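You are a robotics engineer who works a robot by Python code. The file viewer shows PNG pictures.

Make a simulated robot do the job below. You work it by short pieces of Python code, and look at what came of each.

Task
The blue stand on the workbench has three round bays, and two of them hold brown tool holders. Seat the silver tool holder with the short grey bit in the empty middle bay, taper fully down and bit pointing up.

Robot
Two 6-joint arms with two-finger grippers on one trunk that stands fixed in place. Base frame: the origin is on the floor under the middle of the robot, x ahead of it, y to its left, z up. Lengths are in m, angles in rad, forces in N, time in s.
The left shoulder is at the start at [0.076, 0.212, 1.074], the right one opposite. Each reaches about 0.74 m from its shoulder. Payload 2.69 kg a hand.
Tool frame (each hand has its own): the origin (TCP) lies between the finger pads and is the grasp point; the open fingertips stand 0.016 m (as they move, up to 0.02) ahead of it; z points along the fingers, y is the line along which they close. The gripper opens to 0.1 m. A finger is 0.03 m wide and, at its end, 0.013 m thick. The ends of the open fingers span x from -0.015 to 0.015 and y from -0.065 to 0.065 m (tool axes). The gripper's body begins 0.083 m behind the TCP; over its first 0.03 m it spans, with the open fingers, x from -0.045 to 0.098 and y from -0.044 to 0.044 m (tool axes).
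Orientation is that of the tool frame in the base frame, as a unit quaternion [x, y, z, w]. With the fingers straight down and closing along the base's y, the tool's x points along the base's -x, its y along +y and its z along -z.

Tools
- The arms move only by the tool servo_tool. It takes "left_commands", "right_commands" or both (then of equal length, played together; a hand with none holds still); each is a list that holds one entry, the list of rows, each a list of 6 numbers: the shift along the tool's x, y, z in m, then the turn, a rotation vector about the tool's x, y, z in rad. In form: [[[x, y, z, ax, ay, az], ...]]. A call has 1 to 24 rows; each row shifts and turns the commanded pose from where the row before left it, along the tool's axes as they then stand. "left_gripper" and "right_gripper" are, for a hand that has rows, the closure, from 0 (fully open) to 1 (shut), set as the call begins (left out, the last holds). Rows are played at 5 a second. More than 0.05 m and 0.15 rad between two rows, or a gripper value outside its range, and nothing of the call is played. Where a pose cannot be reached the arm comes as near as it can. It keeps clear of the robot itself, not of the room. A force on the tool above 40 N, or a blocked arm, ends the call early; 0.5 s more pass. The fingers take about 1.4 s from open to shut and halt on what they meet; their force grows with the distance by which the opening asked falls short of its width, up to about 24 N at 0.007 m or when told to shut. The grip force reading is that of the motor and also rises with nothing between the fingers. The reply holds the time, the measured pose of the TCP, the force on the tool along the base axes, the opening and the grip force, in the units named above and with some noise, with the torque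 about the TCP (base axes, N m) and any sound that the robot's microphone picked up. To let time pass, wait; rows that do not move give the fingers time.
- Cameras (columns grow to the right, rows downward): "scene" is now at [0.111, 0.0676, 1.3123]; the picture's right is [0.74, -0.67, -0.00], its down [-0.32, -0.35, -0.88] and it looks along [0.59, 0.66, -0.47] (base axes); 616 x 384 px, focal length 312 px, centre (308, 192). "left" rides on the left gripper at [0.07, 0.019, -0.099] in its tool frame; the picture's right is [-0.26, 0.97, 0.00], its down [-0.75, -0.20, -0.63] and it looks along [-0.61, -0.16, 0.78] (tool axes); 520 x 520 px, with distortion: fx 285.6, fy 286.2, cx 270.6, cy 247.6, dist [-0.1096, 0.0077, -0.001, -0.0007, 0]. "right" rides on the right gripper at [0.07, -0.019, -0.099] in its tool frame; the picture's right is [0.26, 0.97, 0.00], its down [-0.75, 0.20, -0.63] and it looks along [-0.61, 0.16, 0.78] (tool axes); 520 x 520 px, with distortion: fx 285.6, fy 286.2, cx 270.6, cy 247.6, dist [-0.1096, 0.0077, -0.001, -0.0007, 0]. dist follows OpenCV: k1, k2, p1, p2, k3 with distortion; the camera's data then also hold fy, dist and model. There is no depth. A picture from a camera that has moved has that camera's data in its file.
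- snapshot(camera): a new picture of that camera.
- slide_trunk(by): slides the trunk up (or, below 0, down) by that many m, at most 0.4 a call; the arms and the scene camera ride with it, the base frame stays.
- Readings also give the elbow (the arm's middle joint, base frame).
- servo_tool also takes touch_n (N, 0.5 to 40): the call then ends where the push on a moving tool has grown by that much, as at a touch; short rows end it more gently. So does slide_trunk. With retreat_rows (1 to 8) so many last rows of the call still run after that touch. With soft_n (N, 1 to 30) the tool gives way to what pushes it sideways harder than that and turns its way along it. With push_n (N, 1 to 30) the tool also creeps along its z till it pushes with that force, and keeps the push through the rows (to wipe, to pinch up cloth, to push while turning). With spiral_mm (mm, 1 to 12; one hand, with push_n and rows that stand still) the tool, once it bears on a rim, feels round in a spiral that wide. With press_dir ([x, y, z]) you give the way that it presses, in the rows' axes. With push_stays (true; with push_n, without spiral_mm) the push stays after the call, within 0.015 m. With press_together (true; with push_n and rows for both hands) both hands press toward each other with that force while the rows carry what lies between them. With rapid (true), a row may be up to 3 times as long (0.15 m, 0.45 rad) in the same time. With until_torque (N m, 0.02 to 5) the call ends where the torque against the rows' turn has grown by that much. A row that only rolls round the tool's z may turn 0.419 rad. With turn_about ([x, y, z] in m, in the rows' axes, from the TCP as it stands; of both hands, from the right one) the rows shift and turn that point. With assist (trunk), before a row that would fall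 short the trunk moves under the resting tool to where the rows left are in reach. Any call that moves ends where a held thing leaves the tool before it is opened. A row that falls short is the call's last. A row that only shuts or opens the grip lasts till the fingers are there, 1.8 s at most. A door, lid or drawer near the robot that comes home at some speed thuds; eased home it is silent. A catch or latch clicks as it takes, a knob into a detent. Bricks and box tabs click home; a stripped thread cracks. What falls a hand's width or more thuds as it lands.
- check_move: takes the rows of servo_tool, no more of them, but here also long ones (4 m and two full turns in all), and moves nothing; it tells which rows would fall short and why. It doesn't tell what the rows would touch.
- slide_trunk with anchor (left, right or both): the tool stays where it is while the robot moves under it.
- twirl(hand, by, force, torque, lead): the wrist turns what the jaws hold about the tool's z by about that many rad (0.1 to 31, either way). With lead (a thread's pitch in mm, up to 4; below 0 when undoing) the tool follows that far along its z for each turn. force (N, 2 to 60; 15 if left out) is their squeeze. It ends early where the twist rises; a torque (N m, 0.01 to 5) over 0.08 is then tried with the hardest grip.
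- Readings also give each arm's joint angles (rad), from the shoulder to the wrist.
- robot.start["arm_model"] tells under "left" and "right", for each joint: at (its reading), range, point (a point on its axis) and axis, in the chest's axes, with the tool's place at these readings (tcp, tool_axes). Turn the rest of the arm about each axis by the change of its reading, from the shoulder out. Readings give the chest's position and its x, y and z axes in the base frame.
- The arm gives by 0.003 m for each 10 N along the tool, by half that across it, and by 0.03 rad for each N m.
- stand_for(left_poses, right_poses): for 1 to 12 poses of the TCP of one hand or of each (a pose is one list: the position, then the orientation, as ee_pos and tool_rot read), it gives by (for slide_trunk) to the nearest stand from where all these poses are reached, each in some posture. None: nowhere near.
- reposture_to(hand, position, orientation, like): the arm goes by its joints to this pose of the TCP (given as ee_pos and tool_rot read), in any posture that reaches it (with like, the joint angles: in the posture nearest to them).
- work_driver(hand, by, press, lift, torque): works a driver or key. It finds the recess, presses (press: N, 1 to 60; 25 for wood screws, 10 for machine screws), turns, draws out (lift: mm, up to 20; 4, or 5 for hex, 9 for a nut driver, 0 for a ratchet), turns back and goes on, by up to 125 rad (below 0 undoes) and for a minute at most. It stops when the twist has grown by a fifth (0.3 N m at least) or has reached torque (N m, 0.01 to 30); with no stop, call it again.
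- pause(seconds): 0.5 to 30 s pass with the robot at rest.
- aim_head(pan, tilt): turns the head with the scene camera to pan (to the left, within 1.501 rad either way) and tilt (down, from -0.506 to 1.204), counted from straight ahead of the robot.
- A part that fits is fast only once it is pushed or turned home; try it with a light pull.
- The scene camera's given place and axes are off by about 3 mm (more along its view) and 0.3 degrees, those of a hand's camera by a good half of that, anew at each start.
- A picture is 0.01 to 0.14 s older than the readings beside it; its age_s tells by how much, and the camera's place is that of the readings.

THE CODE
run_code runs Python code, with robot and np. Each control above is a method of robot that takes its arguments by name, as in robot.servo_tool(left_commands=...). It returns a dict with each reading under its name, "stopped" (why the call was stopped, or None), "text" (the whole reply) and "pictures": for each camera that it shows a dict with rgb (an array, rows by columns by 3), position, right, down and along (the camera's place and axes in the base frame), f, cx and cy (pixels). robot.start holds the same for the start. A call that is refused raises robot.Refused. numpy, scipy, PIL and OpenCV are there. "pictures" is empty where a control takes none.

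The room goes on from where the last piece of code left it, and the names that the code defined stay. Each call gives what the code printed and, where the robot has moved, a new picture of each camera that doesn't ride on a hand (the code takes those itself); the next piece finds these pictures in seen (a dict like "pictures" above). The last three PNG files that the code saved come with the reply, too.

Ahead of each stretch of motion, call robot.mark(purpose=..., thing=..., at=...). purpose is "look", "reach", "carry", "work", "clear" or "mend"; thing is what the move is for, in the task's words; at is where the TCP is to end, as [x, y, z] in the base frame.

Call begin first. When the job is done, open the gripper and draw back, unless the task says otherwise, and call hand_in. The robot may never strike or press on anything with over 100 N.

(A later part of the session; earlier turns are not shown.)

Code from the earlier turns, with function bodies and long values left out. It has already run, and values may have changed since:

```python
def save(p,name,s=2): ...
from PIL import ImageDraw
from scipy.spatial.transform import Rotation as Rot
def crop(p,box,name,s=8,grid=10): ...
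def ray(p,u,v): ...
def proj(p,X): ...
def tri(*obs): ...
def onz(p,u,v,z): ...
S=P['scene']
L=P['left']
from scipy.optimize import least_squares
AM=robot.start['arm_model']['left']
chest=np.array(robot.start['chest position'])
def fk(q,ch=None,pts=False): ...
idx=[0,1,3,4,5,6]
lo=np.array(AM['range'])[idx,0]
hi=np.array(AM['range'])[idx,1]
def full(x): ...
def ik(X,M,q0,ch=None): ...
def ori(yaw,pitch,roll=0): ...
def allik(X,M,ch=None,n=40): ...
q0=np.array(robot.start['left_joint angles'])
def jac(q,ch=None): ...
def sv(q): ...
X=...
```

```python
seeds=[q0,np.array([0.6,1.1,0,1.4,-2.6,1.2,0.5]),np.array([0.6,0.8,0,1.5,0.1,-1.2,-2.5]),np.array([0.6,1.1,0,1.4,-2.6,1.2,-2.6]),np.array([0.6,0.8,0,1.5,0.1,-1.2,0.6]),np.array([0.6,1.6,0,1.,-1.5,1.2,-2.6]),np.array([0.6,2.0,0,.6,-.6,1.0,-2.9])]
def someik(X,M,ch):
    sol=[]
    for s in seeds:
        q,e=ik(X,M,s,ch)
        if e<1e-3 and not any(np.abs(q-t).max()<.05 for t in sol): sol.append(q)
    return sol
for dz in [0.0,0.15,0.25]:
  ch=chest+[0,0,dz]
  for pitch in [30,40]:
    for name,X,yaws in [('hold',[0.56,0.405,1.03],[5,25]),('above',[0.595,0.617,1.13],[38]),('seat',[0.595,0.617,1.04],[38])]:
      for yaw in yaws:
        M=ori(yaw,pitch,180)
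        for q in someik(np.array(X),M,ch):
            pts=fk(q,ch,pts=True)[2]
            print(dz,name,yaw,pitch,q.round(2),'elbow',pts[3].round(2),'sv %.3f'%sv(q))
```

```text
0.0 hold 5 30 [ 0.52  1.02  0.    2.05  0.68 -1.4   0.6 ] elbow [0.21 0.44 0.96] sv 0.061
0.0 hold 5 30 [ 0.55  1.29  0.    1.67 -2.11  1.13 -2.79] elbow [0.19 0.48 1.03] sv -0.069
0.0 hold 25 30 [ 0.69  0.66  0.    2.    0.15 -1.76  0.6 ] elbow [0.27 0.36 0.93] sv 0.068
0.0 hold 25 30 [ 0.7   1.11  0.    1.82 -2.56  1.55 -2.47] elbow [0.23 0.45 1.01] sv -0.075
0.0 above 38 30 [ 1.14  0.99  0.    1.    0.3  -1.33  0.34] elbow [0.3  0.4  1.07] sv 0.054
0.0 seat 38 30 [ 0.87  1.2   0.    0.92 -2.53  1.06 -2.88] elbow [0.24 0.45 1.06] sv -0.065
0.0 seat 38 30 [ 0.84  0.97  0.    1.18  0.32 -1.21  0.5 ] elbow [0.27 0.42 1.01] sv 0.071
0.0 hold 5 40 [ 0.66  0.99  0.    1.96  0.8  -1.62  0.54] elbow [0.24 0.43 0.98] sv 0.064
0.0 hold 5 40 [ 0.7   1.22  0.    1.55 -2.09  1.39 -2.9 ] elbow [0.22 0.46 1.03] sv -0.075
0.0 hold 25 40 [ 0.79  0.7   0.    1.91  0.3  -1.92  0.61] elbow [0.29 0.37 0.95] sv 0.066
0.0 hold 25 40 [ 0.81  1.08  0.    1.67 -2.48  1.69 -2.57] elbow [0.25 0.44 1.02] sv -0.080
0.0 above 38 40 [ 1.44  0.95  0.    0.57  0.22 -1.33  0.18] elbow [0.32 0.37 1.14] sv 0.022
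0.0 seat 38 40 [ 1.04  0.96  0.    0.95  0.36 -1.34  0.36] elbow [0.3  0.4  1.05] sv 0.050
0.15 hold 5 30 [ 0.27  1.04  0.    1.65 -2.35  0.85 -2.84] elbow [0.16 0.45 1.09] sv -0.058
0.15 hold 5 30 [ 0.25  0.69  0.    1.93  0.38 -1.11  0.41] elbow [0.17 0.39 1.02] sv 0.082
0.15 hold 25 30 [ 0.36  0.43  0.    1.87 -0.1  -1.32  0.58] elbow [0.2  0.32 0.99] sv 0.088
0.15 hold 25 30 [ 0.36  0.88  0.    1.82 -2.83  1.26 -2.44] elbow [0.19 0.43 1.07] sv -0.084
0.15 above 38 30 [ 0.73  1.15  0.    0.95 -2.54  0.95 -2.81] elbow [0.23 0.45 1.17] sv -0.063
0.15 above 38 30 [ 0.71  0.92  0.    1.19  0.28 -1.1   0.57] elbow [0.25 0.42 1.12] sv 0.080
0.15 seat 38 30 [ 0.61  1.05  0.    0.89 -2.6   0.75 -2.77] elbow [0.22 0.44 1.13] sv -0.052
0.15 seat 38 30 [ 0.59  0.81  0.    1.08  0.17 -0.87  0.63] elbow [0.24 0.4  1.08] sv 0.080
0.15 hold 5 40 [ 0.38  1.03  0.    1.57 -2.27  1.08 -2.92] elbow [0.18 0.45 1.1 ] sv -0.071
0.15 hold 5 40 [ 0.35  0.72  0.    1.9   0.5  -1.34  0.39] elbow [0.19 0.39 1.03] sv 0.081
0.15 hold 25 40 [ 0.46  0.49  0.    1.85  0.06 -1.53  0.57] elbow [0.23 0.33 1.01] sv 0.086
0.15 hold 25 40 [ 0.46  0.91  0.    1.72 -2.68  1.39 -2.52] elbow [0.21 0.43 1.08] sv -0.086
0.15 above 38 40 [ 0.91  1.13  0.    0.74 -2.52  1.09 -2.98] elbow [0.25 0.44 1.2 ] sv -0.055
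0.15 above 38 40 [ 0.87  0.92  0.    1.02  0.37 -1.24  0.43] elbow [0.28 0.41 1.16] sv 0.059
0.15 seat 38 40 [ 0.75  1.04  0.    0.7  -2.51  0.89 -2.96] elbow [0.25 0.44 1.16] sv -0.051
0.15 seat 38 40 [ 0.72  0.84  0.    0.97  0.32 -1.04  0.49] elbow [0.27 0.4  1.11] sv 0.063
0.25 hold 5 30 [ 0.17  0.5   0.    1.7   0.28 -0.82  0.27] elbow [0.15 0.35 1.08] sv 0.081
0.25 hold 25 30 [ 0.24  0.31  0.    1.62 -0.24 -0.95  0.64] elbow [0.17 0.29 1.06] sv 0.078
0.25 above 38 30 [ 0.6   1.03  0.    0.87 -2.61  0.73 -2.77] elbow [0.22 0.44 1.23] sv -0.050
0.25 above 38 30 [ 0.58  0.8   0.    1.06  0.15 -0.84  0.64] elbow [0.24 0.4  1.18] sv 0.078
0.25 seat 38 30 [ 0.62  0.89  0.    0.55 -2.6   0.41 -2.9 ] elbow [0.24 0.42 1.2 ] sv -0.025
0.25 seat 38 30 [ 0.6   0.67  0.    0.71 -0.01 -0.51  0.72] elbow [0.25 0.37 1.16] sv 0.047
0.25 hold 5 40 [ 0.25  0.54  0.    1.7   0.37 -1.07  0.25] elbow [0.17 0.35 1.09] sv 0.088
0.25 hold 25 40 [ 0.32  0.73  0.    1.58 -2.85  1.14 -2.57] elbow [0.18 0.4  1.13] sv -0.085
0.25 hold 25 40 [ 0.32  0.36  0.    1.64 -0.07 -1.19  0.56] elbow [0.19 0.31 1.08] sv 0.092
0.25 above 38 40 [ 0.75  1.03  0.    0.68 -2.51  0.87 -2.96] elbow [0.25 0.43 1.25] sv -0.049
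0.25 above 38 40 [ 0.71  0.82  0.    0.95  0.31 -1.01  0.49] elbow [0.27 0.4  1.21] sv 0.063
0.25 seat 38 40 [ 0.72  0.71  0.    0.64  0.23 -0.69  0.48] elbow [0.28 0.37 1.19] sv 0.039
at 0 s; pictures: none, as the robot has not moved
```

```python
ch=chest+[0,0,0.21]
H=np.array([0.561,0.405,1.028])
Mg=ori(20,30)
pre=H-0.11*Mg[:,2]+[0,0,0.01]
qA=np.array([0.3,0.5,0,1.9,0.1,-1.2,-2.6])
for nm,X,M in [('pre',pre,Mg),('grip',H,Mg),('lift',H+[0,0,.1],Mg),('above',np.array([0.595,0.617,1.13]),ori(36,30)),('seat',np.array([0.595,0.617,1.035]),ori(36,30))]:
    q,e=ik(X,M,qA,ch);pts=fk(q,ch,True)[2]
    print(nm,X,q.round(2),round(e,5),'sv %.3f'%sv(q),pts[3].round(2),pts[4].round(2),pts[5].round(2))
qp,_=ik(pre,Mg,qA,ch)
a=fk(q0,ch)[0]
for s in np.linspace(0,1,11):
    q=q0+(qp-q0)*s;X,M,pts=fk(q,ch,True)
    u=(pre-a)/np.linalg.norm(pre-a)
    print(round(s,1),X.round(3),'z',M[:,2].round(2),'elb',pts[3].round(2),'wr',pts[5].round(2),'sv %.3f'%sv(q),'off %.3f'%np.linalg.norm(np.cross(X-a,u)))
quat=lambda M:Rot.from_matrix(M).as_quat().tolist()
print(robot.stand_for(left_poses=[list(pre)+quat(Mg),list(H)+quat(Mg),[0.595,0.617,1.13]+quat(ori(36,30)),[0.595,0.617,1.035]+quat(ori(36,30))])['text'])
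```

```text
pre [0.4715 0.3724 1.093 ] [ 0.12  0.39  0.    2.31 -0.07 -1.47 -2.63] 0.0 sv 0.063 [0.13 0.32 1.02] [0.2  0.31 1.06] [0.3  0.31 1.2 ]
grip [0.561 0.405 1.028] [ 0.25  0.4   0.    1.76 -0.07 -1.06 -2.61] 0.0 sv 0.087 [0.17 0.32 1.03] [0.25 0.32 1.04] [0.39 0.34 1.13]
lift [0.561 0.405 1.128] [ 0.4   0.55  0.    1.96  0.08 -1.4  -2.58] 0.0 sv 0.082 [0.21 0.35 1.07] [0.28 0.34 1.1 ] [0.39 0.34 1.23]
above [0.595 0.617 1.13 ] [ 0.61  0.87  0.    1.15  0.26 -0.94 -2.56] 0.0 sv 0.081 [0.24 0.41 1.16] [0.32 0.44 1.16] [0.45 0.51 1.23]
seat [0.595 0.617 1.035] [ 0.56  0.73  0.    0.9   0.12 -0.65 -2.52] 0.0 sv 0.062 [0.24 0.39 1.12] [0.31 0.42 1.1 ] [0.45 0.51 1.14]
0.0 [0.257 0.28  1.349] z [ 0. -0. -1.] elb [0.04 0.39 1.51] wr [0.26 0.28 1.55] sv 0.075 off 0.000
0.1 [0.31  0.246 1.335] z [ 0.19 -0.33 -0.92] elb [0.06 0.43 1.47] wr [0.27 0.31 1.52] sv 0.052 off 0.055
0.2 [0.355 0.214 1.345] z [ 0.35 -0.62 -0.7 ] elb [0.08 0.46 1.43] wr [0.28 0.34 1.49] sv 0.032 off 0.109
0.3 [0.395 0.201 1.371] z [ 0.49 -0.78 -0.39] elb [0.1  0.48 1.37] wr [0.29 0.36 1.45] sv 0.014 off 0.153
0.4 [0.431 0.214 1.399] z [ 0.63 -0.78 -0.05] elb [0.12 0.5  1.32] wr [0.3  0.37 1.41] sv -0.001 off 0.185
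0.5 [0.463 0.251 1.412] z [ 0.75 -0.62  0.22] elb [0.13 0.49 1.26] wr [0.31 0.38 1.37] sv -0.006 off 0.205
0.6 [0.49  0.303 1.399] z [ 0.86 -0.36  0.35] elb [0.14 0.48 1.2 ] wr [0.31 0.38 1.33] sv 0.006 off 0.211
0.7 [0.508 0.355 1.352] z [ 0.95 -0.06  0.32] elb [0.14 0.45 1.14] wr [0.31 0.37 1.29] sv 0.031 off 0.197
0.8 [0.513 0.39  1.277] z [0.98 0.18 0.12] elb [0.14 0.42 1.09] wr [0.31 0.35 1.25] sv 0.055 off 0.158
0.9 [0.501 0.398 1.185] z [ 0.94  0.31 -0.18] elb [0.14 0.37 1.05] wr [0.31 0.33 1.22] sv 0.066 off 0.091
1.0 [0.471 0.372 1.093] z [ 0.81  0.3  -0.5 ] elb [0.13 0.32 1.02] wr [0.3  0.31 1.2 ] sv 0.063 off 0.000
by: 0.1
at 0 s; pictures: scene
```

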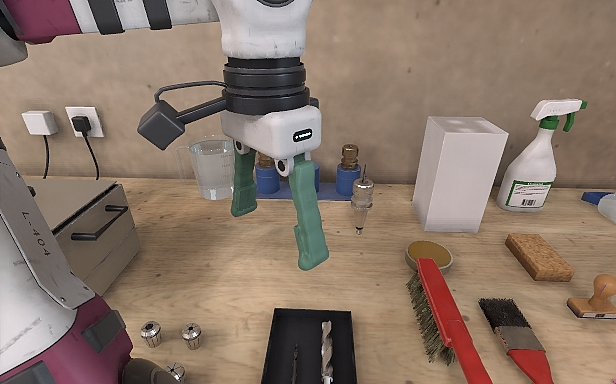

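```python
robot.mark(purpose="reach",thing="silver tool holder",at=[0.561,0.405,1.028])
r=robot.slide_trunk(by=0.24)
print(r['text'])
def snap(c): return robot.snapshot(camera=c)['pictures'][c]
S1=snap('scene');L1=snap('left')
save(L1,'b.png',2)
print(proj(S1,H))
crop(S1,(230,180,400,310),'a.png',8)
```

```text
clock: 3.3
left_ee_pos: [0.2572, 0.2813, 1.3768]
left_tool_rot: [0.0, 1.0, 0.0, -0.001]
left_force: [-0.4, 0.2, 0.0]
left_ft_torque: [0.02, -0.01, -0.01]
left_finger_gap: 0.1
left_gripper_force: 0.1
left_joint angles: [0.346, 2.492, 0.0, 1.876, -0.595, 1.649, -2.857]
left_elbow: [0.0441, 0.3843, 1.5422]
right_ee_pos: [0.4108, -0.5692, 1.3342]
right_tool_rot: [0.001, 1.0, 0.0, 0.0]
right_force: [0.1, 0.0, -0.8]
right_ft_torque: [0.0, 0.0, -0.02]
right_finger_gap: 0.0998
right_gripper_force: 0.1
right_joint angles: [1.81, 1.077, 0.0, 0.052, 0.058, -2.0, -0.726]
right_elbow: [0.2816, -0.3728, 1.4649]
trunk travel left (down, up): [-0.871, 0.069]
chest position: [0.0005, -0.0004, 1.3132]
chest axes: [[1.0, 0.0, -0.0003], [0.0, 1.0, 0.0002], [0.0003, -0.0002, 1.0]]
head pan, tilt: [0.838, 0.492]
[[354.3007 277.2866]]
at 3 s; pictures: scene, b.png, a.png
```

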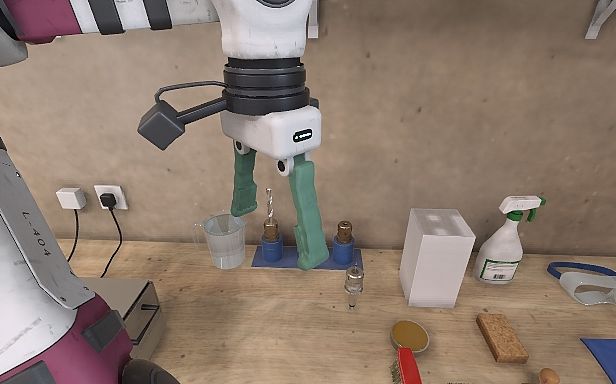

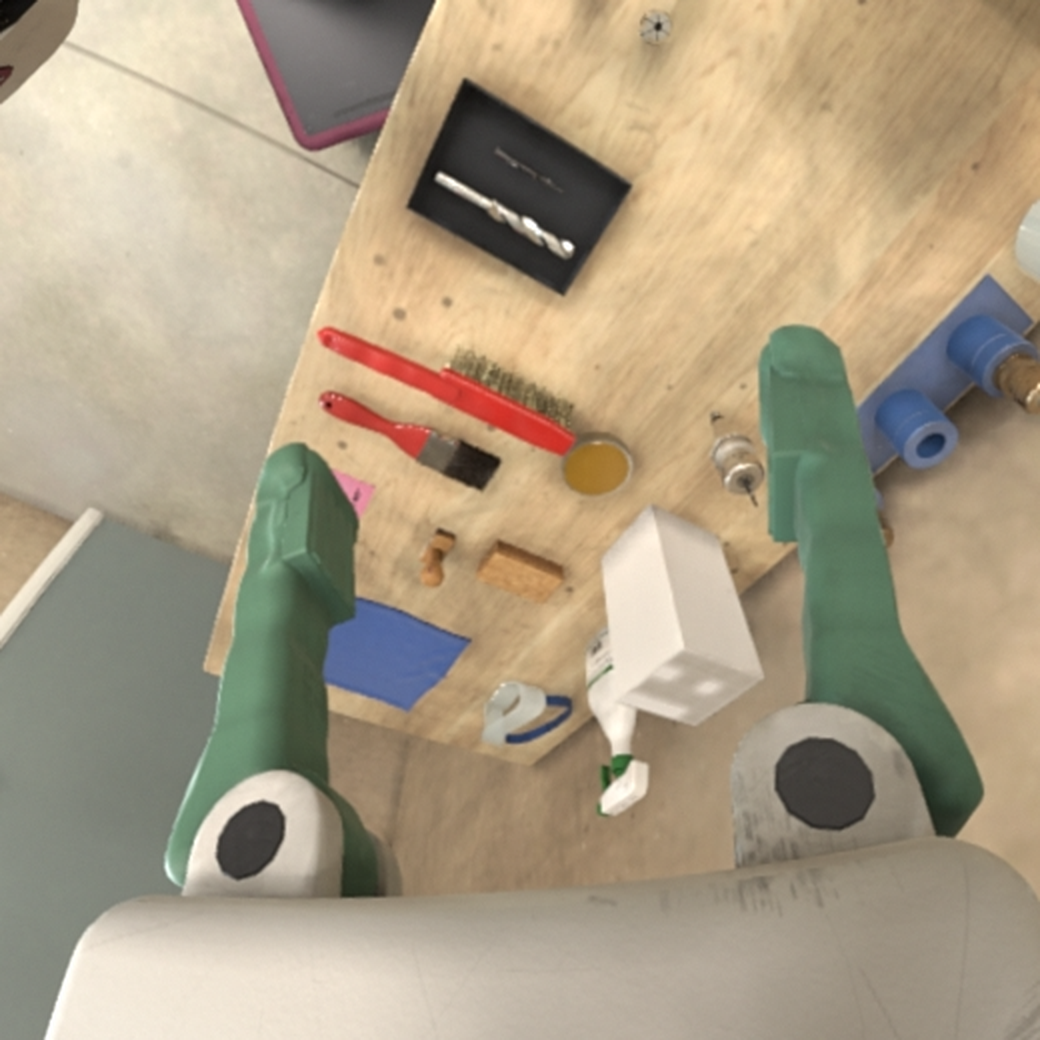

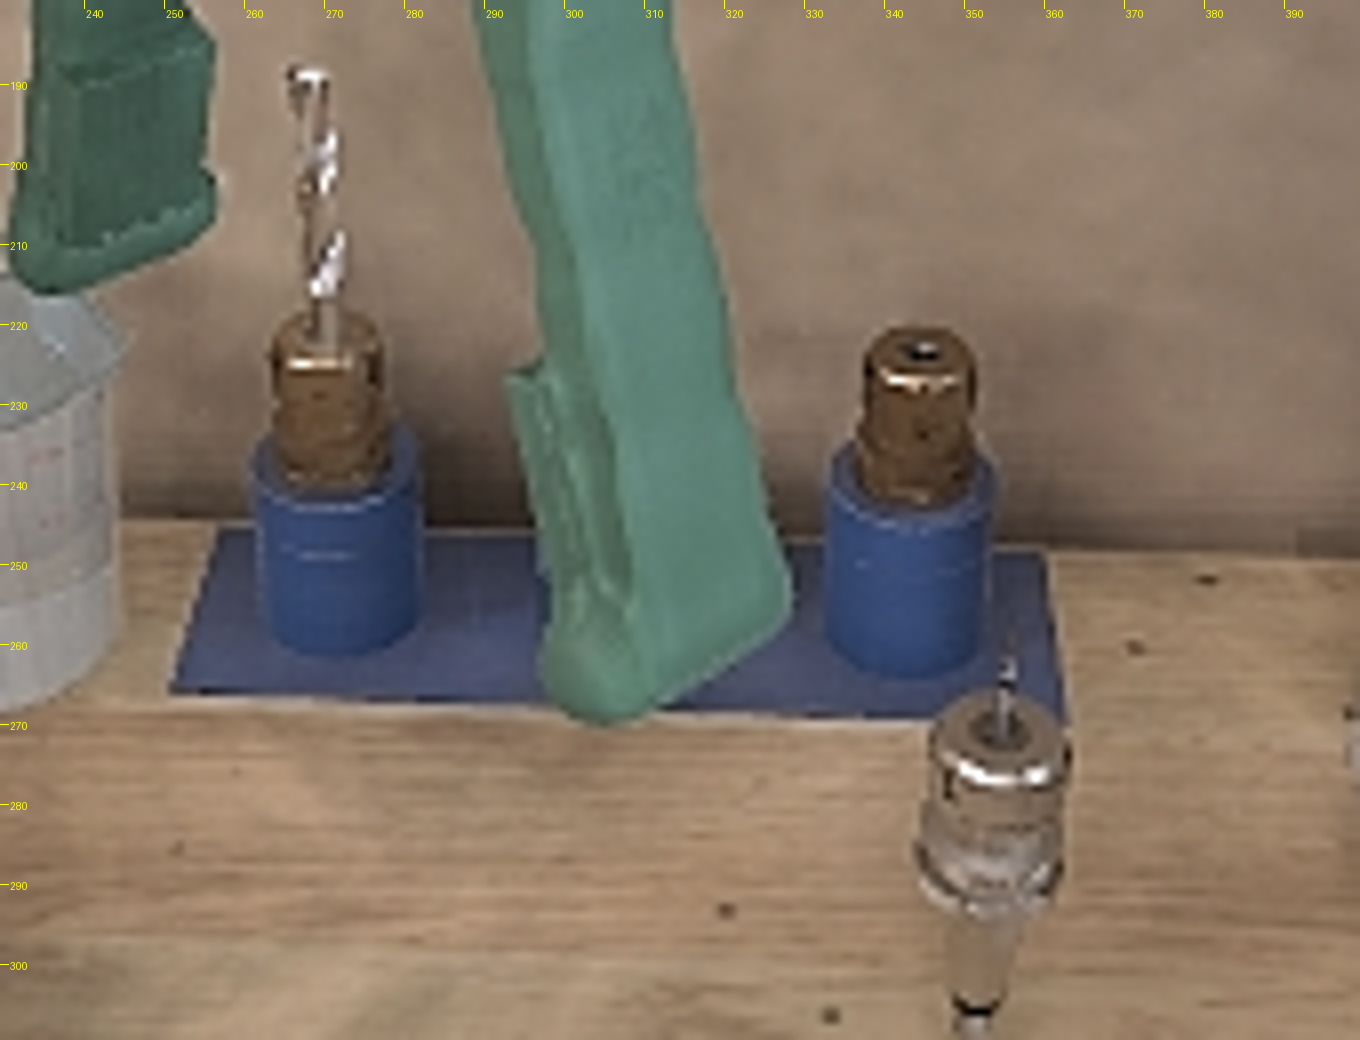

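```python
crop(L1,(340,195,400,260),'a.png',14)
crop(L1,(420,150,520,250),'b.png',10)
print('nut top',tri((S,363.3,181),(S1,354.5,271),(L1,372,239.3)))
print('brown top',tri((S,350,145.7),(L,495.5,369.5),(S1,344.7,223.3)))
print('knot',tri((S,337.5,231.5),(S1,333.3,306.3)),tri((S,322,220),(L,444,259),(S1,320.3,293.3)),tri((S,379.8,193),(S1,371.3,260.5)))
print('stud',tri((S,358.3,231.8),(L,390,280.5),(S1,351,307.5),(L1,357.5,207)))
```

```text
nut top (array([0.5613, 0.4061, 1.0415]), [0.0013, 0.0037, 0.0026])
brown top (array([0.6943, 0.5544, 1.0406]), [0.0021, 0.0061, 0.0043])
knot (array([0.5493, 0.4553, 0.8984]), [0.0001, 0.0001]) (array([0.5422, 0.4969, 0.9121]), [0.0013, 0.0047, 0.0042]) (array([0.7644, 0.4985, 0.9025]), [0.0001, 0.0001])
stud (array([0.5614, 0.406 , 0.918 ]), [0.0002, 0.0045, 0.0055, 0.0012])
at 3 s; pictures: a.png, b.png
```

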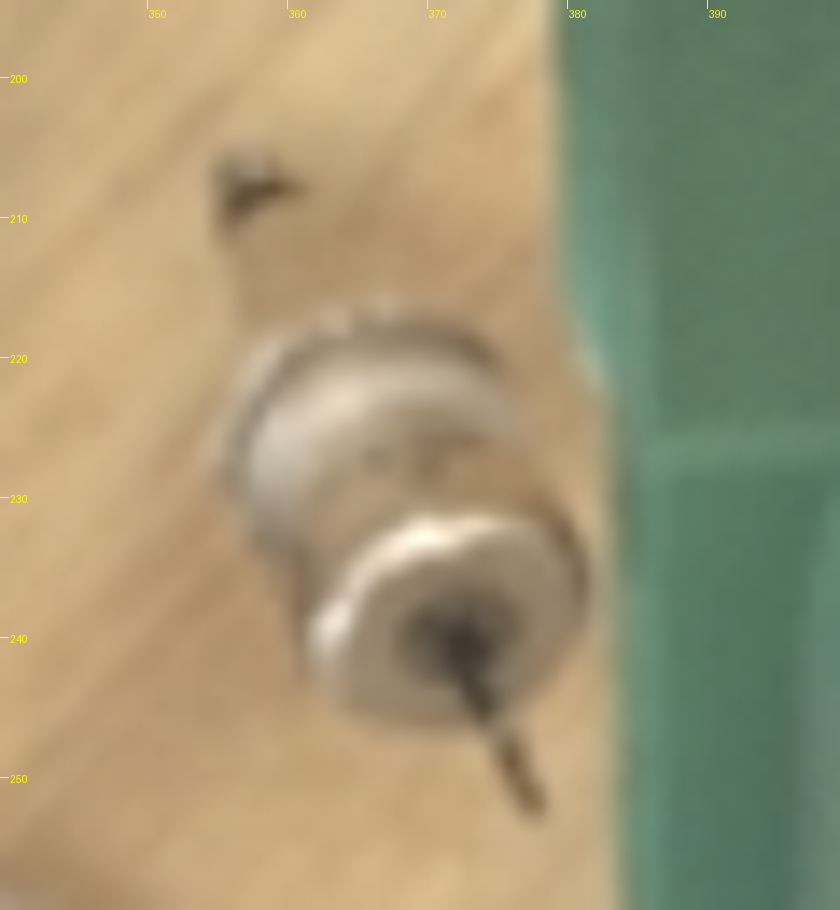

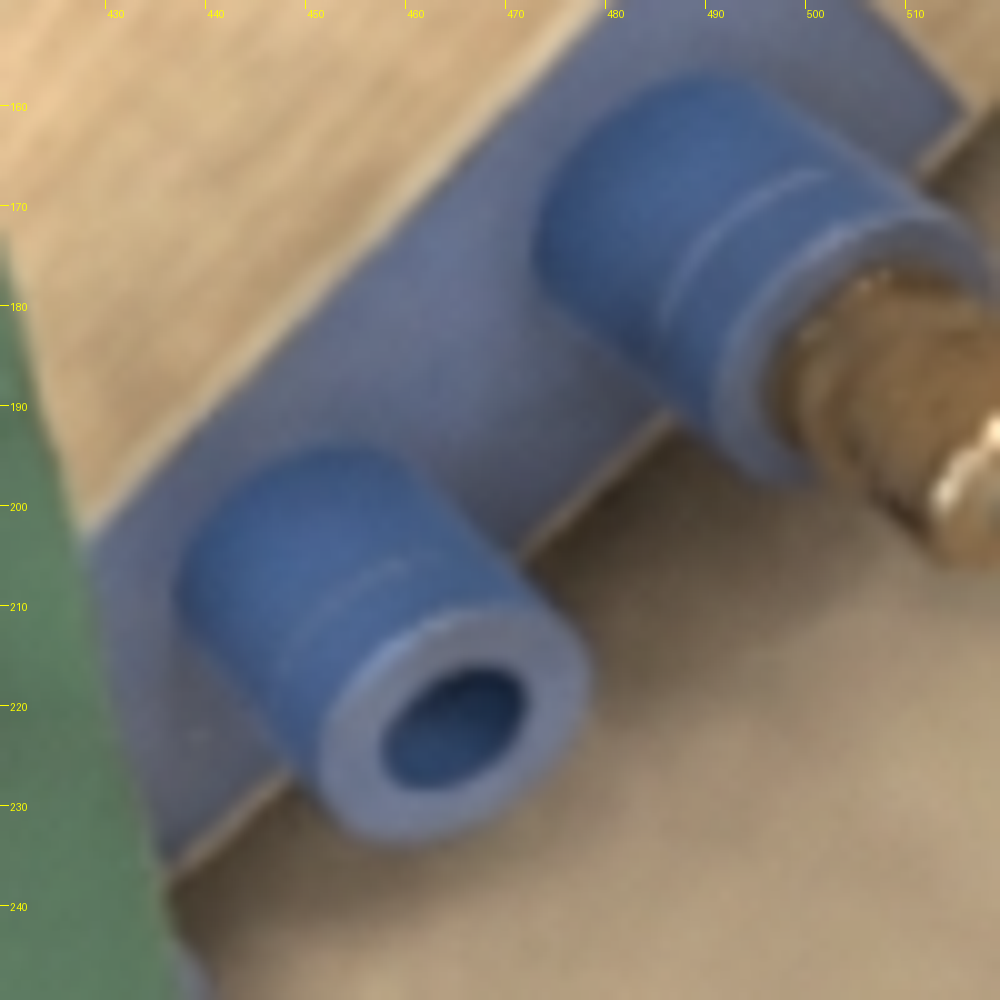

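```python
print('nut top S',tri((S,363.3,181),(S1,354.5,271)))
print('stud S',tri((S,358.3,231.8),(S1,351,307.5)),'L',tri((L,390,280.5),(L1,357,207)))
print('brown S',tri((S,350,145.7),(S1,344.7,223.3)))
for z in [0.975,0.985,0.995]: print(onz(L1,465,222.2,z))
ch=np.array(r['chest position'])
H=np.array([0.567,0.410,1.025])
Mg=ori(17,30)
pre=H-0.10*Mg[:,2]+[0,0,0.015]
qp,e=ik(pre,Mg,qA,ch);print(pre,qp,e,fk(qp,ch,True)[2][3:6])
robot.mark(purpose="reach",thing="silver tool holder",at=H.tolist())
try:
    r=robot.reposture_to(hand='left',position=pre.tolist(),orientation=quat(Mg),like=qp.tolist())
    print(r['text'])
    L2=snap('left');S2=snap('scene');save(L2,'a.png',2)
except robot.Refused as ex: print('refused',ex)
```

```text
nut top S (array([0.5737, 0.4152, 1.0327]), [0.0004, 0.0004])
stud S (array([0.5771, 0.4184, 0.904 ]), [0.0002, 0.0002]) L (array([0.5651, 0.4053, 0.9102]), [0.0007, 0.0007])
brown S (array([0.7023, 0.5637, 1.0372]), [0.0, 0.0])
[0.6217 0.6325 0.975 ]
[0.613  0.6259 0.985 ]
[0.6043 0.6192 0.995 ]
[0.4842 0.3847 1.09  ] [ 0.0523  0.4357  0.      2.1897 -0.0133 -1.2654 -2.6205] 9.490630175475917e-10 [[0.1138 0.3328 1.0543]
 [0.1899 0.3226 1.0773]
 [0.3144 0.3328 1.1925]]
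clock: 7.4
left_ee_pos: [0.4844, 0.3836, 1.0893]
left_tool_rot: [0.857, 0.127, 0.494, -0.072]
left_force: [-0.1, 0.5, -0.8]
left_ft_torque: [0.03, 0.0, 0.0]
left_finger_gap: 0.1
left_gripper_force: 0.1
left_joint angles: [0.058, 1.049, 0.0, 2.096, -2.752, 1.121, 0.85]
left_elbow: [0.1124, 0.4598, 1.1697]
right_ee_pos: [0.4115, -0.5696, 1.3342]
right_tool_rot: [0.001, 1.0, 0.0, 0.0]
right_force: [-1.3, -1.1, 0.1]
right_ft_torque: [-0.01, 0.01, -0.04]
right_finger_gap: 0.0998
right_gripper_force: 0.0
right_joint angles: [1.806, 1.077, 0.0, 0.061, 0.059, -2.007, -0.726]
right_elbow: [0.2854, -0.3758, 1.4605]
trunk travel left (down, up): [-0.871, 0.069]
chest position: [0.0003, -0.0003, 1.3127]
chest axes: [[1.0, 0.0, -0.0001], [0.0, 1.0, 0.0], [0.0001, 0.0, 1.0]]
head pan, tilt: [0.838, 0.492]
at 7 s; pictures: scene, a.png
```

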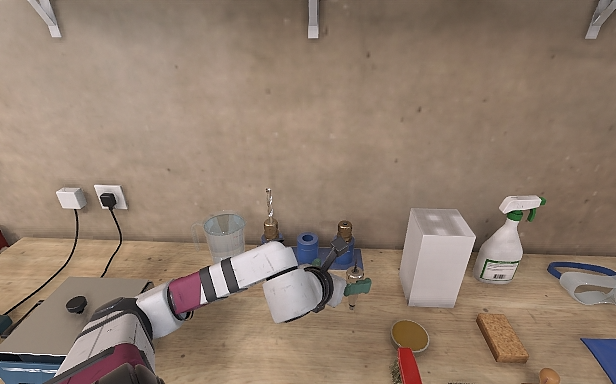

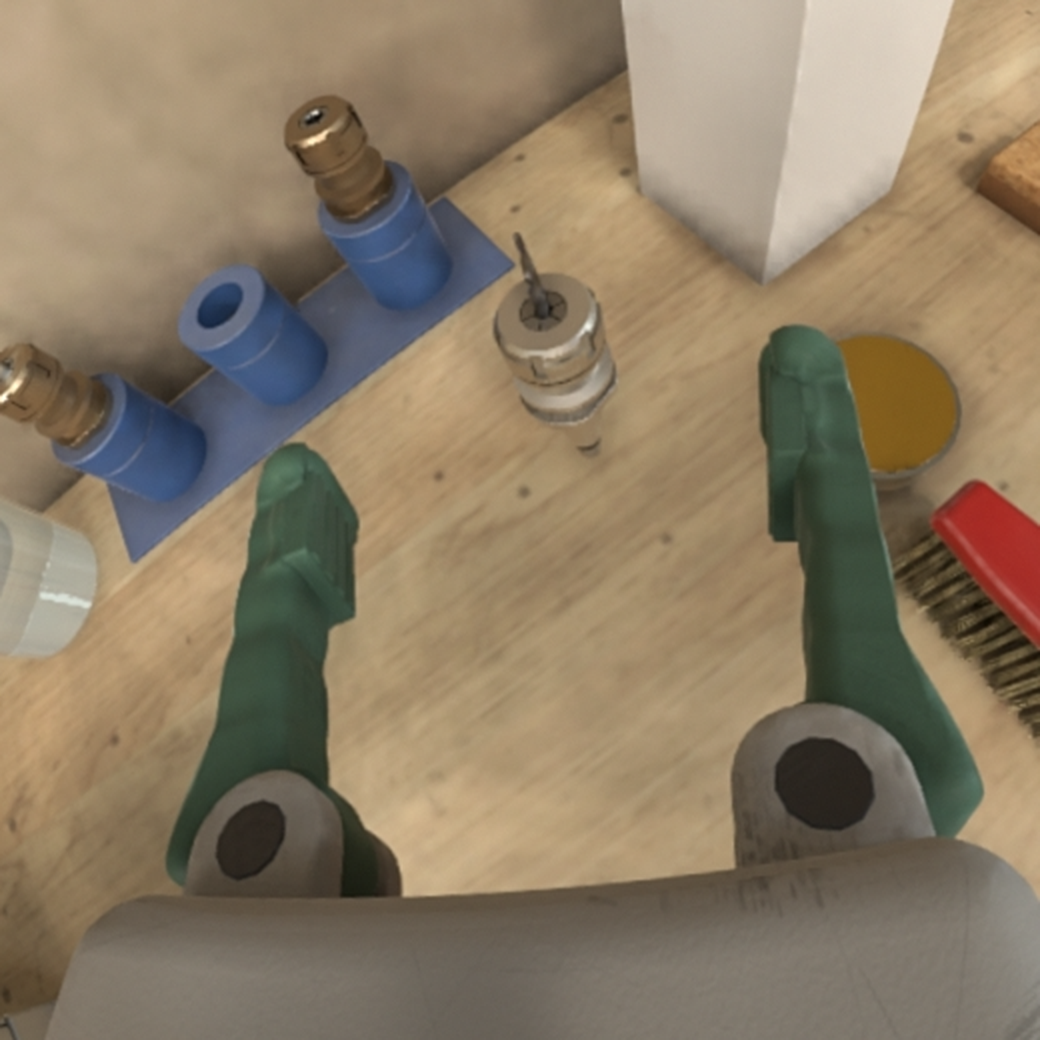

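```python
crop(L2,(225,105,335,240),'a.png',8)
crop(L2,(75,35,265,215),'b.png',6)
crop(S2,(250,205,380,315),'c.png',9)
qB=np.array(r['left_joint angles'])
for dz in [0.24,0.18,0.14]:
  ch=chest+[0,0,dz]
  for nm,X,yaws in [('grip',H,[10,17]),('lift',H+[0,0,.1],[17]),('above',np.array([0.617,0.635,1.12]),[30,36,42]),('seat',np.array([0.617,0.635,1.025]),[30,36,42,48])]:
    for yw in yaws:
      q,e=ik(X,ori(yw,30),qB,ch);pts=fk(q,ch,True)[2]
      print(dz,nm,yw,q.round(2),round(e,4),'sv %.3f'%sv(q),pts[3].round(2),pts[4].round(2))
```

```text
0.24 grip 10 [ 0.22  0.81  0.    1.48 -2.58  0.69  0.27] 0.0 sv -0.052 [0.15 0.41 1.13] [0.23 0.43 1.12]
0.24 grip 17 [ 0.24  0.76  0.    1.56 -2.8   0.82  0.49] 0.0 sv -0.067 [0.16 0.41 1.12] [0.24 0.42 1.12]
0.24 lift 17 [ 0.35  0.97  0.    1.73 -2.64  1.08  0.57] 0.0 sv -0.077 [0.18 0.44 1.17] [0.26 0.45 1.19]
0.24 above 30 [ 0.78  0.99  0.    0.38 -2.11  0.49 -0.36] 0.0 sv -0.022 [0.26 0.42 1.24] [0.3  0.49 1.21]
0.24 above 36 [ 0.78  0.99  0.    0.48 -2.43  0.54  0.01] 0.0 sv -0.028 [0.26 0.42 1.24] [0.31 0.48 1.22]
0.24 above 42 [ 0.81  0.97  0.    0.54 -2.69  0.61  0.29] 0.0 sv -0.035 [0.26 0.42 1.24] [0.32 0.48 1.23]
0.24 seat 30 [ 0.8   0.77  0.    0.03 -1.25  0.19 -1.31] 0.0163 sv -0.002 [0.28 0.38 1.2 ] [0.32 0.43 1.15]
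0.24 seat 36 [ 0.81  0.78  0.    0.03 -1.58  0.13 -0.94] 0.0143 sv -0.002 [0.29 0.38 1.21] [0.32 0.44 1.16]
0.24 seat 42 [ 0.85  0.84  0.    0.09 -2.48  0.18 -0.01] 0.014 sv -0.000 [0.29 0.39 1.23] [0.32 0.45 1.18]
0.24 seat 48 [ 0.9   0.84  0.    0.11 -2.86  0.26  0.4 ] 0.0157 sv 0.004 [0.29 0.39 1.24] [0.33 0.44 1.19]
0.18 grip 10 [ 0.26  0.93  0.    1.61 -2.53  0.85  0.38] 0.0 sv -0.062 [0.16 0.44 1.1 ] [0.24 0.45 1.1 ]
0.18 grip 17 [ 0.29  0.89  0.    1.68 -2.71  0.98  0.55] 0.0 sv -0.074 [0.17 0.43 1.09] [0.25 0.44 1.1 ]
0.18 lift 17 [ 0.45  1.08  0.    1.77 -2.53  1.2   0.59] 0.0 sv -0.077 [0.19 0.45 1.15] [0.27 0.45 1.18]
0.18 above 30 [ 0.82  1.07  0.    0.54 -2.24  0.66 -0.18] 0.0 sv -0.035 [0.25 0.44 1.2 ] [0.3  0.5  1.19]
0.18 above 36 [ 0.82  1.06  0.    0.62 -2.48  0.72  0.08] 0.0 sv -0.041 [0.25 0.44 1.2 ] [0.31 0.49 1.2 ]
0.18 above 42 [ 0.85  1.04  0.    0.66 -2.68  0.79  0.29] 0.0 sv -0.047 [0.26 0.43 1.2 ] [0.32 0.48 1.2 ]
0.18 seat 30 [ 0.84  0.9   0.    0.14 -1.8   0.34 -0.76] 0.0 sv -0.008 [0.28 0.41 1.18] [0.31 0.47 1.14]
0.18 seat 36 [ 0.82  0.93  0.    0.28 -2.29  0.38 -0.19] 0.0 sv -0.013 [0.27 0.41 1.18] [0.32 0.47 1.14]
0.18 seat 42 [ 0.83  0.92  0.    0.37 -2.67  0.46  0.22] 0.0 sv -0.020 [0.27 0.41 1.18] [0.32 0.47 1.15]
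0.18 seat 48 [ 0.9   0.9   0.    0.31 -2.86  0.49  0.41] 0.0047 sv -0.016 [0.29 0.4  1.19] [0.34 0.46 1.16]
0.14 grip 10 [ 0.31  1.02  0.    1.67 -2.47  0.94  0.42] 0.0 sv -0.066 [0.17 0.45 1.08] [0.25 0.46 1.09]
0.14 grip 17 [ 0.35  0.97  0.    1.73 -2.64  1.08  0.57] 0.0 sv -0.077 [0.18 0.44 1.07] [0.26 0.45 1.09]
0.14 lift 17 [ 0.54  1.14  0.    1.76 -2.46  1.27  0.59] 0.0 sv -0.077 [0.2  0.46 1.13] [0.27 0.46 1.17]
0.14 above 30 [ 0.88  1.12  0.    0.57 -2.28  0.76 -0.15] 0.0 sv -0.040 [0.25 0.44 1.18] [0.31 0.5  1.18]
0.14 above 36 [ 0.89  1.1   0.    0.64 -2.49  0.81  0.08] 0.0 sv -0.045 [0.26 0.44 1.18] [0.31 0.5  1.18]
0.14 above 42 [ 0.91  1.08  0.    0.69 -2.67  0.87  0.27] 0.0 sv -0.050 [0.26 0.43 1.18] [0.32 0.49 1.18]
0.14 seat 30 [ 0.78  1.    0.    0.4  -2.13  0.51 -0.33] 0.0 sv -0.023 [0.26 0.43 1.14] [0.3  0.49 1.12]
0.14 seat 36 [ 0.78  0.99  0.    0.5  -2.44  0.56  0.02] 0.0 sv -0.029 [0.26 0.43 1.14] [0.31 0.48 1.12]
0.14 seat 42 [ 0.81  0.98  0.    0.56 -2.69  0.63  0.29] 0.0 sv -0.037 [0.26 0.42 1.14] [0.32 0.48 1.13]
0.14 seat 48 [ 0.84  0.96  0.    0.57 -2.86  0.7   0.47] 0.003 sv -0.040 [0.27 0.42 1.15] [0.33 0.47 1.13]
at 7 s; pictures: a.png, b.png, c.png
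```

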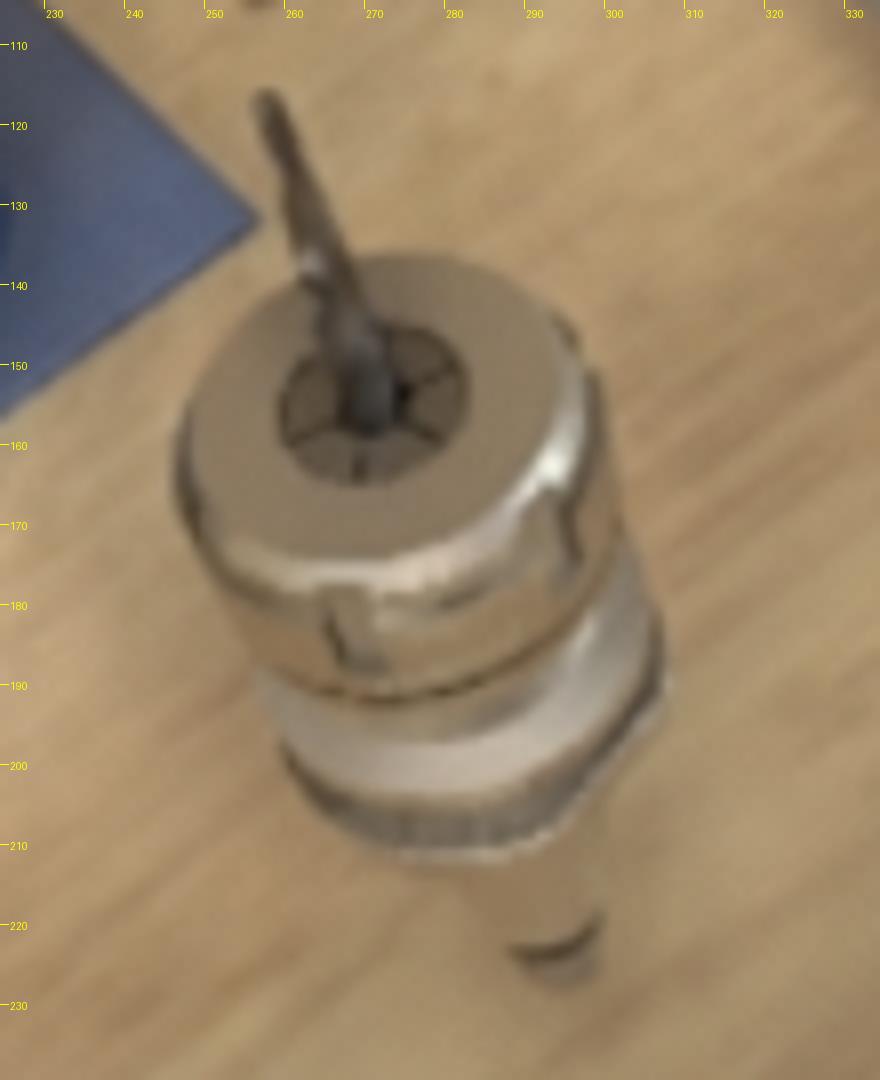

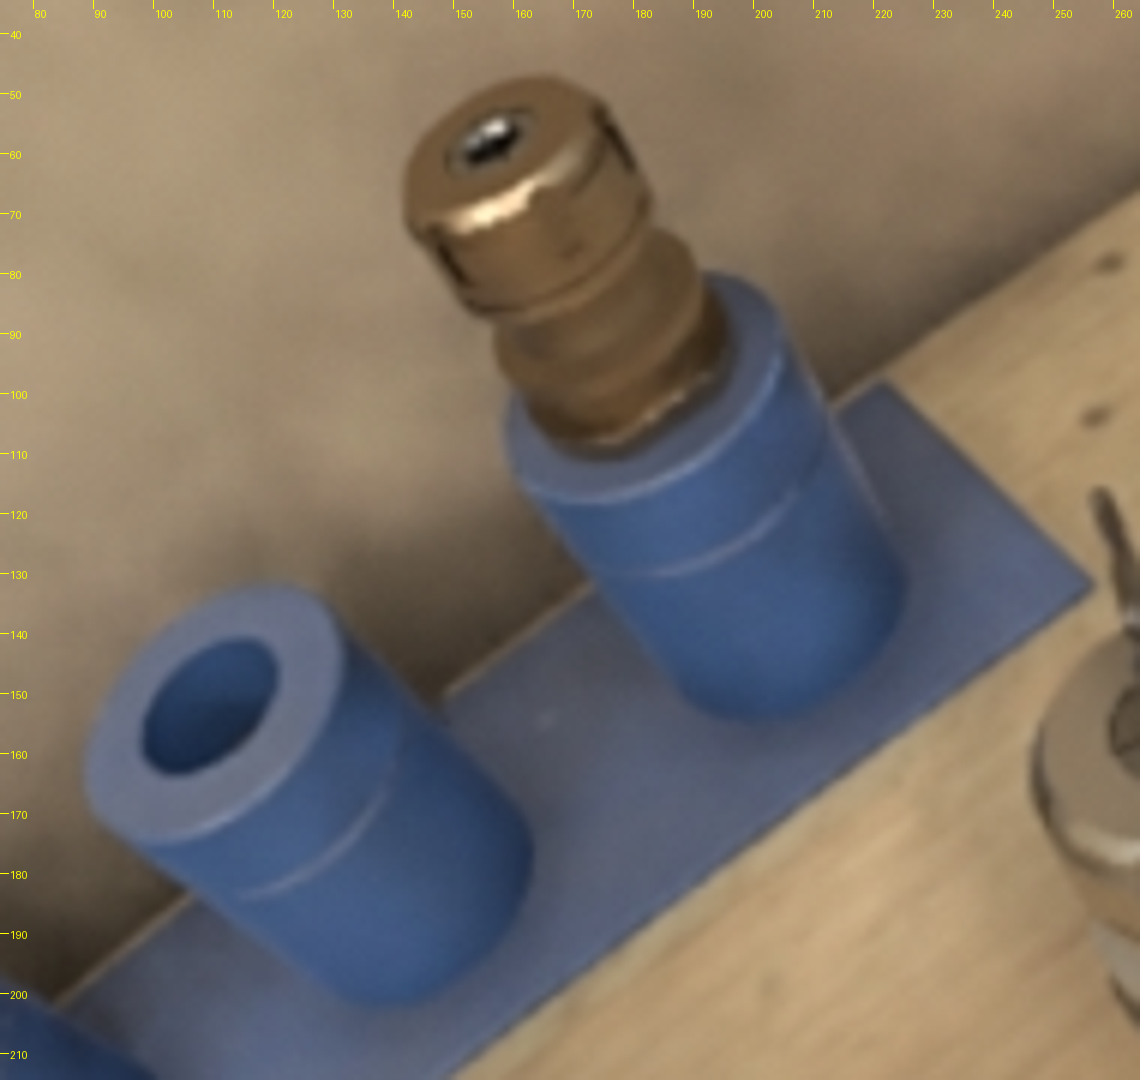

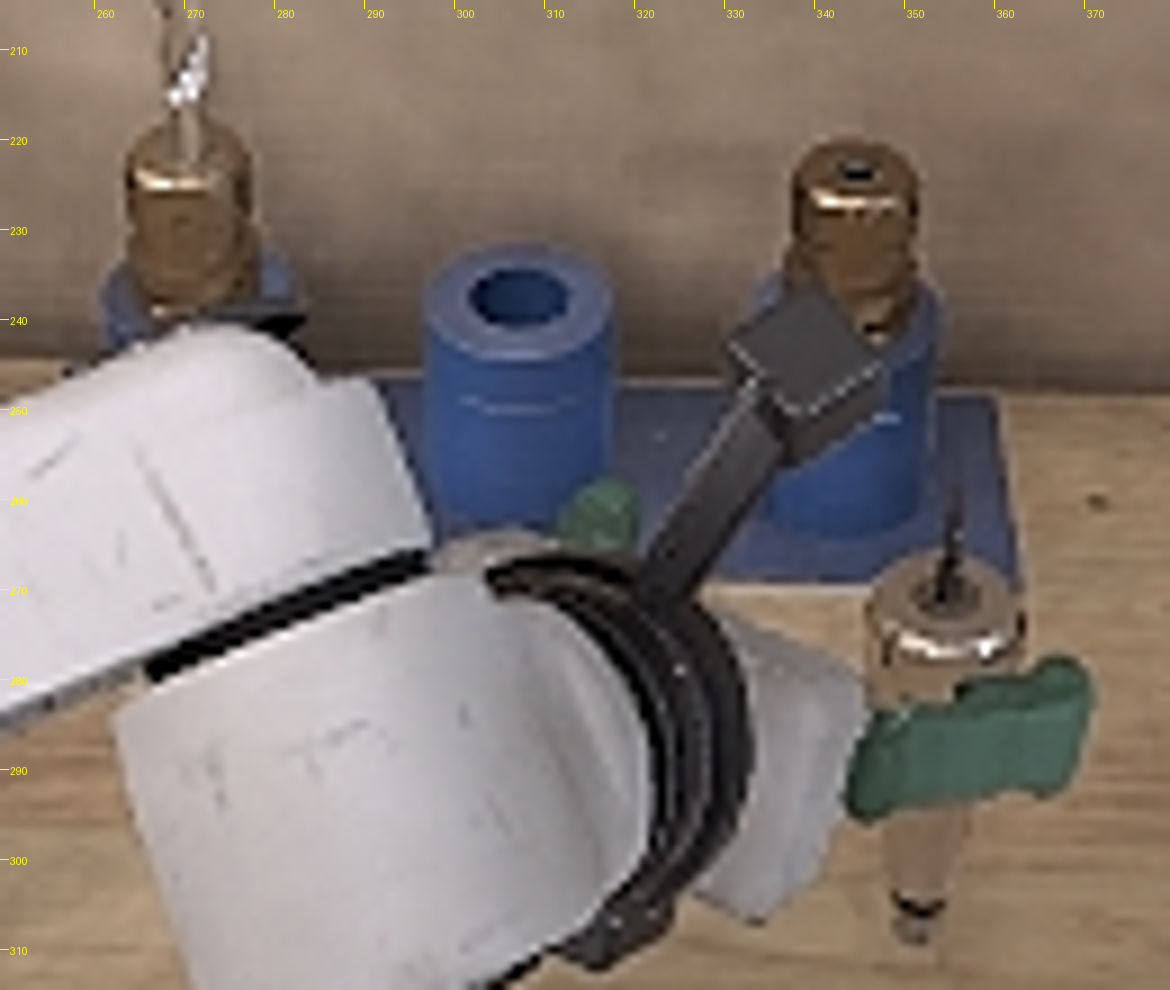

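```python
V={'S':S,'S1':S1,'S2':S2,'L':L,'L1':L1,'L2':L2}
OBS={
'nut':{'S':(363.3,181),'S1':(354.5,271),'S2':(354.5,270.5),'L1':(372.2,239.7),'L2':(271.2,154.8)},
'tip':{'S':(364.8,163.5),'L1':(377.6,252.5),'L2':(257.5,116.5)},
'stud':{'S':(358.3,231.8),'L':(390,280.5),'S2':(351.2,307),'L2':(293.7,223.5)},
'bay':{'S2':(307,237.5),'L1':(465,222.2),'L2':(109.4,151.9)},
'brown':{'S':(350,145.7),'L':(495.5,369.5),'S1':(344.7,223.3),'S2':(344.6,223.0),'L2':(156,58)},
'k1':{'S':(337.5,231.5),'S1':(333.3,306.3),'L2':(261.7,245.7)},
'k2':{'S':(322,220),'L':(444,259),'S1':(320.3,293.3),'L2':(219,237.8)},
'k3':{'S':(379.8,193),'S1':(371.3,260.5),'S2':(371.3,260),'L2':(257.2,103.7)},
'k4':{'S':(389.6,186),'S1':(380.3,252),'L2':(259.3,78.2)},
'box':{'S':(423.7,230.7),'L':(344,329),'L1':(325.5,252),'L2':(381.5,142)},
'tray':{'S':(274.3,308.3),'L':(345,133),'L1':(315.8,92.7)},
'plL':{'S1':(250.6,266),'L1':(494.3,137.2),'L2':(66,280.7)},
}
def adj(p,d,e=None):
    A=np.stack([p['right'],p['down'],p['along']],1)
    if e is not None: d=d+e
    B=A@Rot.from_rotvec(d[3:]).as_matrix()
    q=dict(p);q['position']=p['position']+A@d[:3];q['right'],q['down'],q['along']=B.T
    return q
def bundle(V,OBS):
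    names=list(OBS);vs=list(V)
    X0=[tri(*[(V[v],*uv) for v,uv in OBS[n].items()])[0] for n in names]
    def cams(x): return {v:adj(V[v],x[:6] if v[0]=='S' else x[6:12],x[12+6*i:18+6*i]) for i,v in enumerate(vs)}
    n0=12+6*len(vs)
    sig=np.r_[[.003,.003,.005,.005,.005,.005],[.002,.002,.003,.003,.003,.003],[.0005,.0005,.0005,.0015,.0015,.0015]*len(vs)]
    def f(x):
        C=cams(x);res=[x[:n0]/sig]
        for i,n in enumerate(names):
            for v,uv in OBS[n].items(): res.append((proj(C[v],x[n0+3*i:n0+3*i+3])[0]-uv)/0.4)
        return np.concatenate(res)
    s=least_squares(f,np.r_[np.zeros(n0),np.ravel(X0)],x_scale=0.003,loss='soft_l1',f_scale=2)
    cov=np.linalg.inv(s.jac.T@s.jac);sd=np.sqrt(np.diag(cov))
    out={n:s.x[n0+3*i:n0+3*i+3] for i,n in enumerate(names)}
    print('cam',s.x[:12],'rms',np.sqrt(np.mean(s.fun[n0:]**2))*.4)
    for i,n in enumerate(names): print(n,out[n],sd[n0+3*i:n0+3*i+3])
    return out,cams(s.x),s.x
PT,C,xb=bundle(V,OBS)
def overlay(p,box,circs,name,s=8):
    im=crop(p,box,name,s);d=ImageDraw.Draw(im)
    for c,rad,col in circs:
        t=np.linspace(0,2*np.pi,60)
        uv=proj(p,np.array(c)+rad*np.stack([np.cos(t),np.sin(t),0*t],1))
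        d.line([((u-box[0]+.5)*s,(v-box[1]+.5)*s) for u,v in uv],fill=col)
    im.save(name)
N=PT['nut']
prof=[(0,.0185),(.0025,.021),(.021,.021),(.040,.023),(.058,.023),(.108,.009),(.13,.0055)]
cs=[(N-[0,0,h],rad,'lime') for h,rad in prof]+[(PT['bay'],.016,'red'),(PT['bay'],.031,'red')]
overlay(C['L2'],(225,105,335,240),cs,'a.png')
overlay(C['S'],(330,150,390,245),cs,'b.png',11)
overlay(C['L2'],(75,110,175,215),cs,'c.png',7)
```

```text
cam [-0.0012  0.0013 -0.0007 -0.0049  0.0032 -0.0003  0.0011 -0.0011 -0.0011
 -0.0011  0.0018 -0.001 ] rms 0.2364463564411571
nut [0.5679 0.409  1.0328] [0.0021 0.001  0.0027]
tip [0.5682 0.4093 1.071 ] [0.0023 0.0011 0.0027]
stud [0.5693 0.4103 0.9067] [0.0019 0.0009 0.0029]
bay [0.6182 0.6324 0.98  ] [0.0026 0.0027 0.0033]
brown [0.6929 0.5534 1.0378] [0.0033 0.0023 0.0029]
k1 [0.5404 0.4449 0.9037] [0.0018 0.0011 0.0031]
k2 [0.5459 0.4996 0.9042] [0.0019 0.0012 0.0029]
k3 [0.756  0.4894 0.9045] [0.0042 0.0021 0.0042]
k4 [0.8101 0.4959 0.9044] [0.0051 0.0024 0.0045]
box [0.6833 0.3174 0.9075] [0.0026 0.0008 0.0032]
tray [0.2997 0.3554 0.9206] [0.0015 0.001  0.0034]
plL [0.4658 0.7183 0.9048] [0.0019 0.0025 0.0034]
at 7 s; pictures: a.png, b.png, c.png
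```

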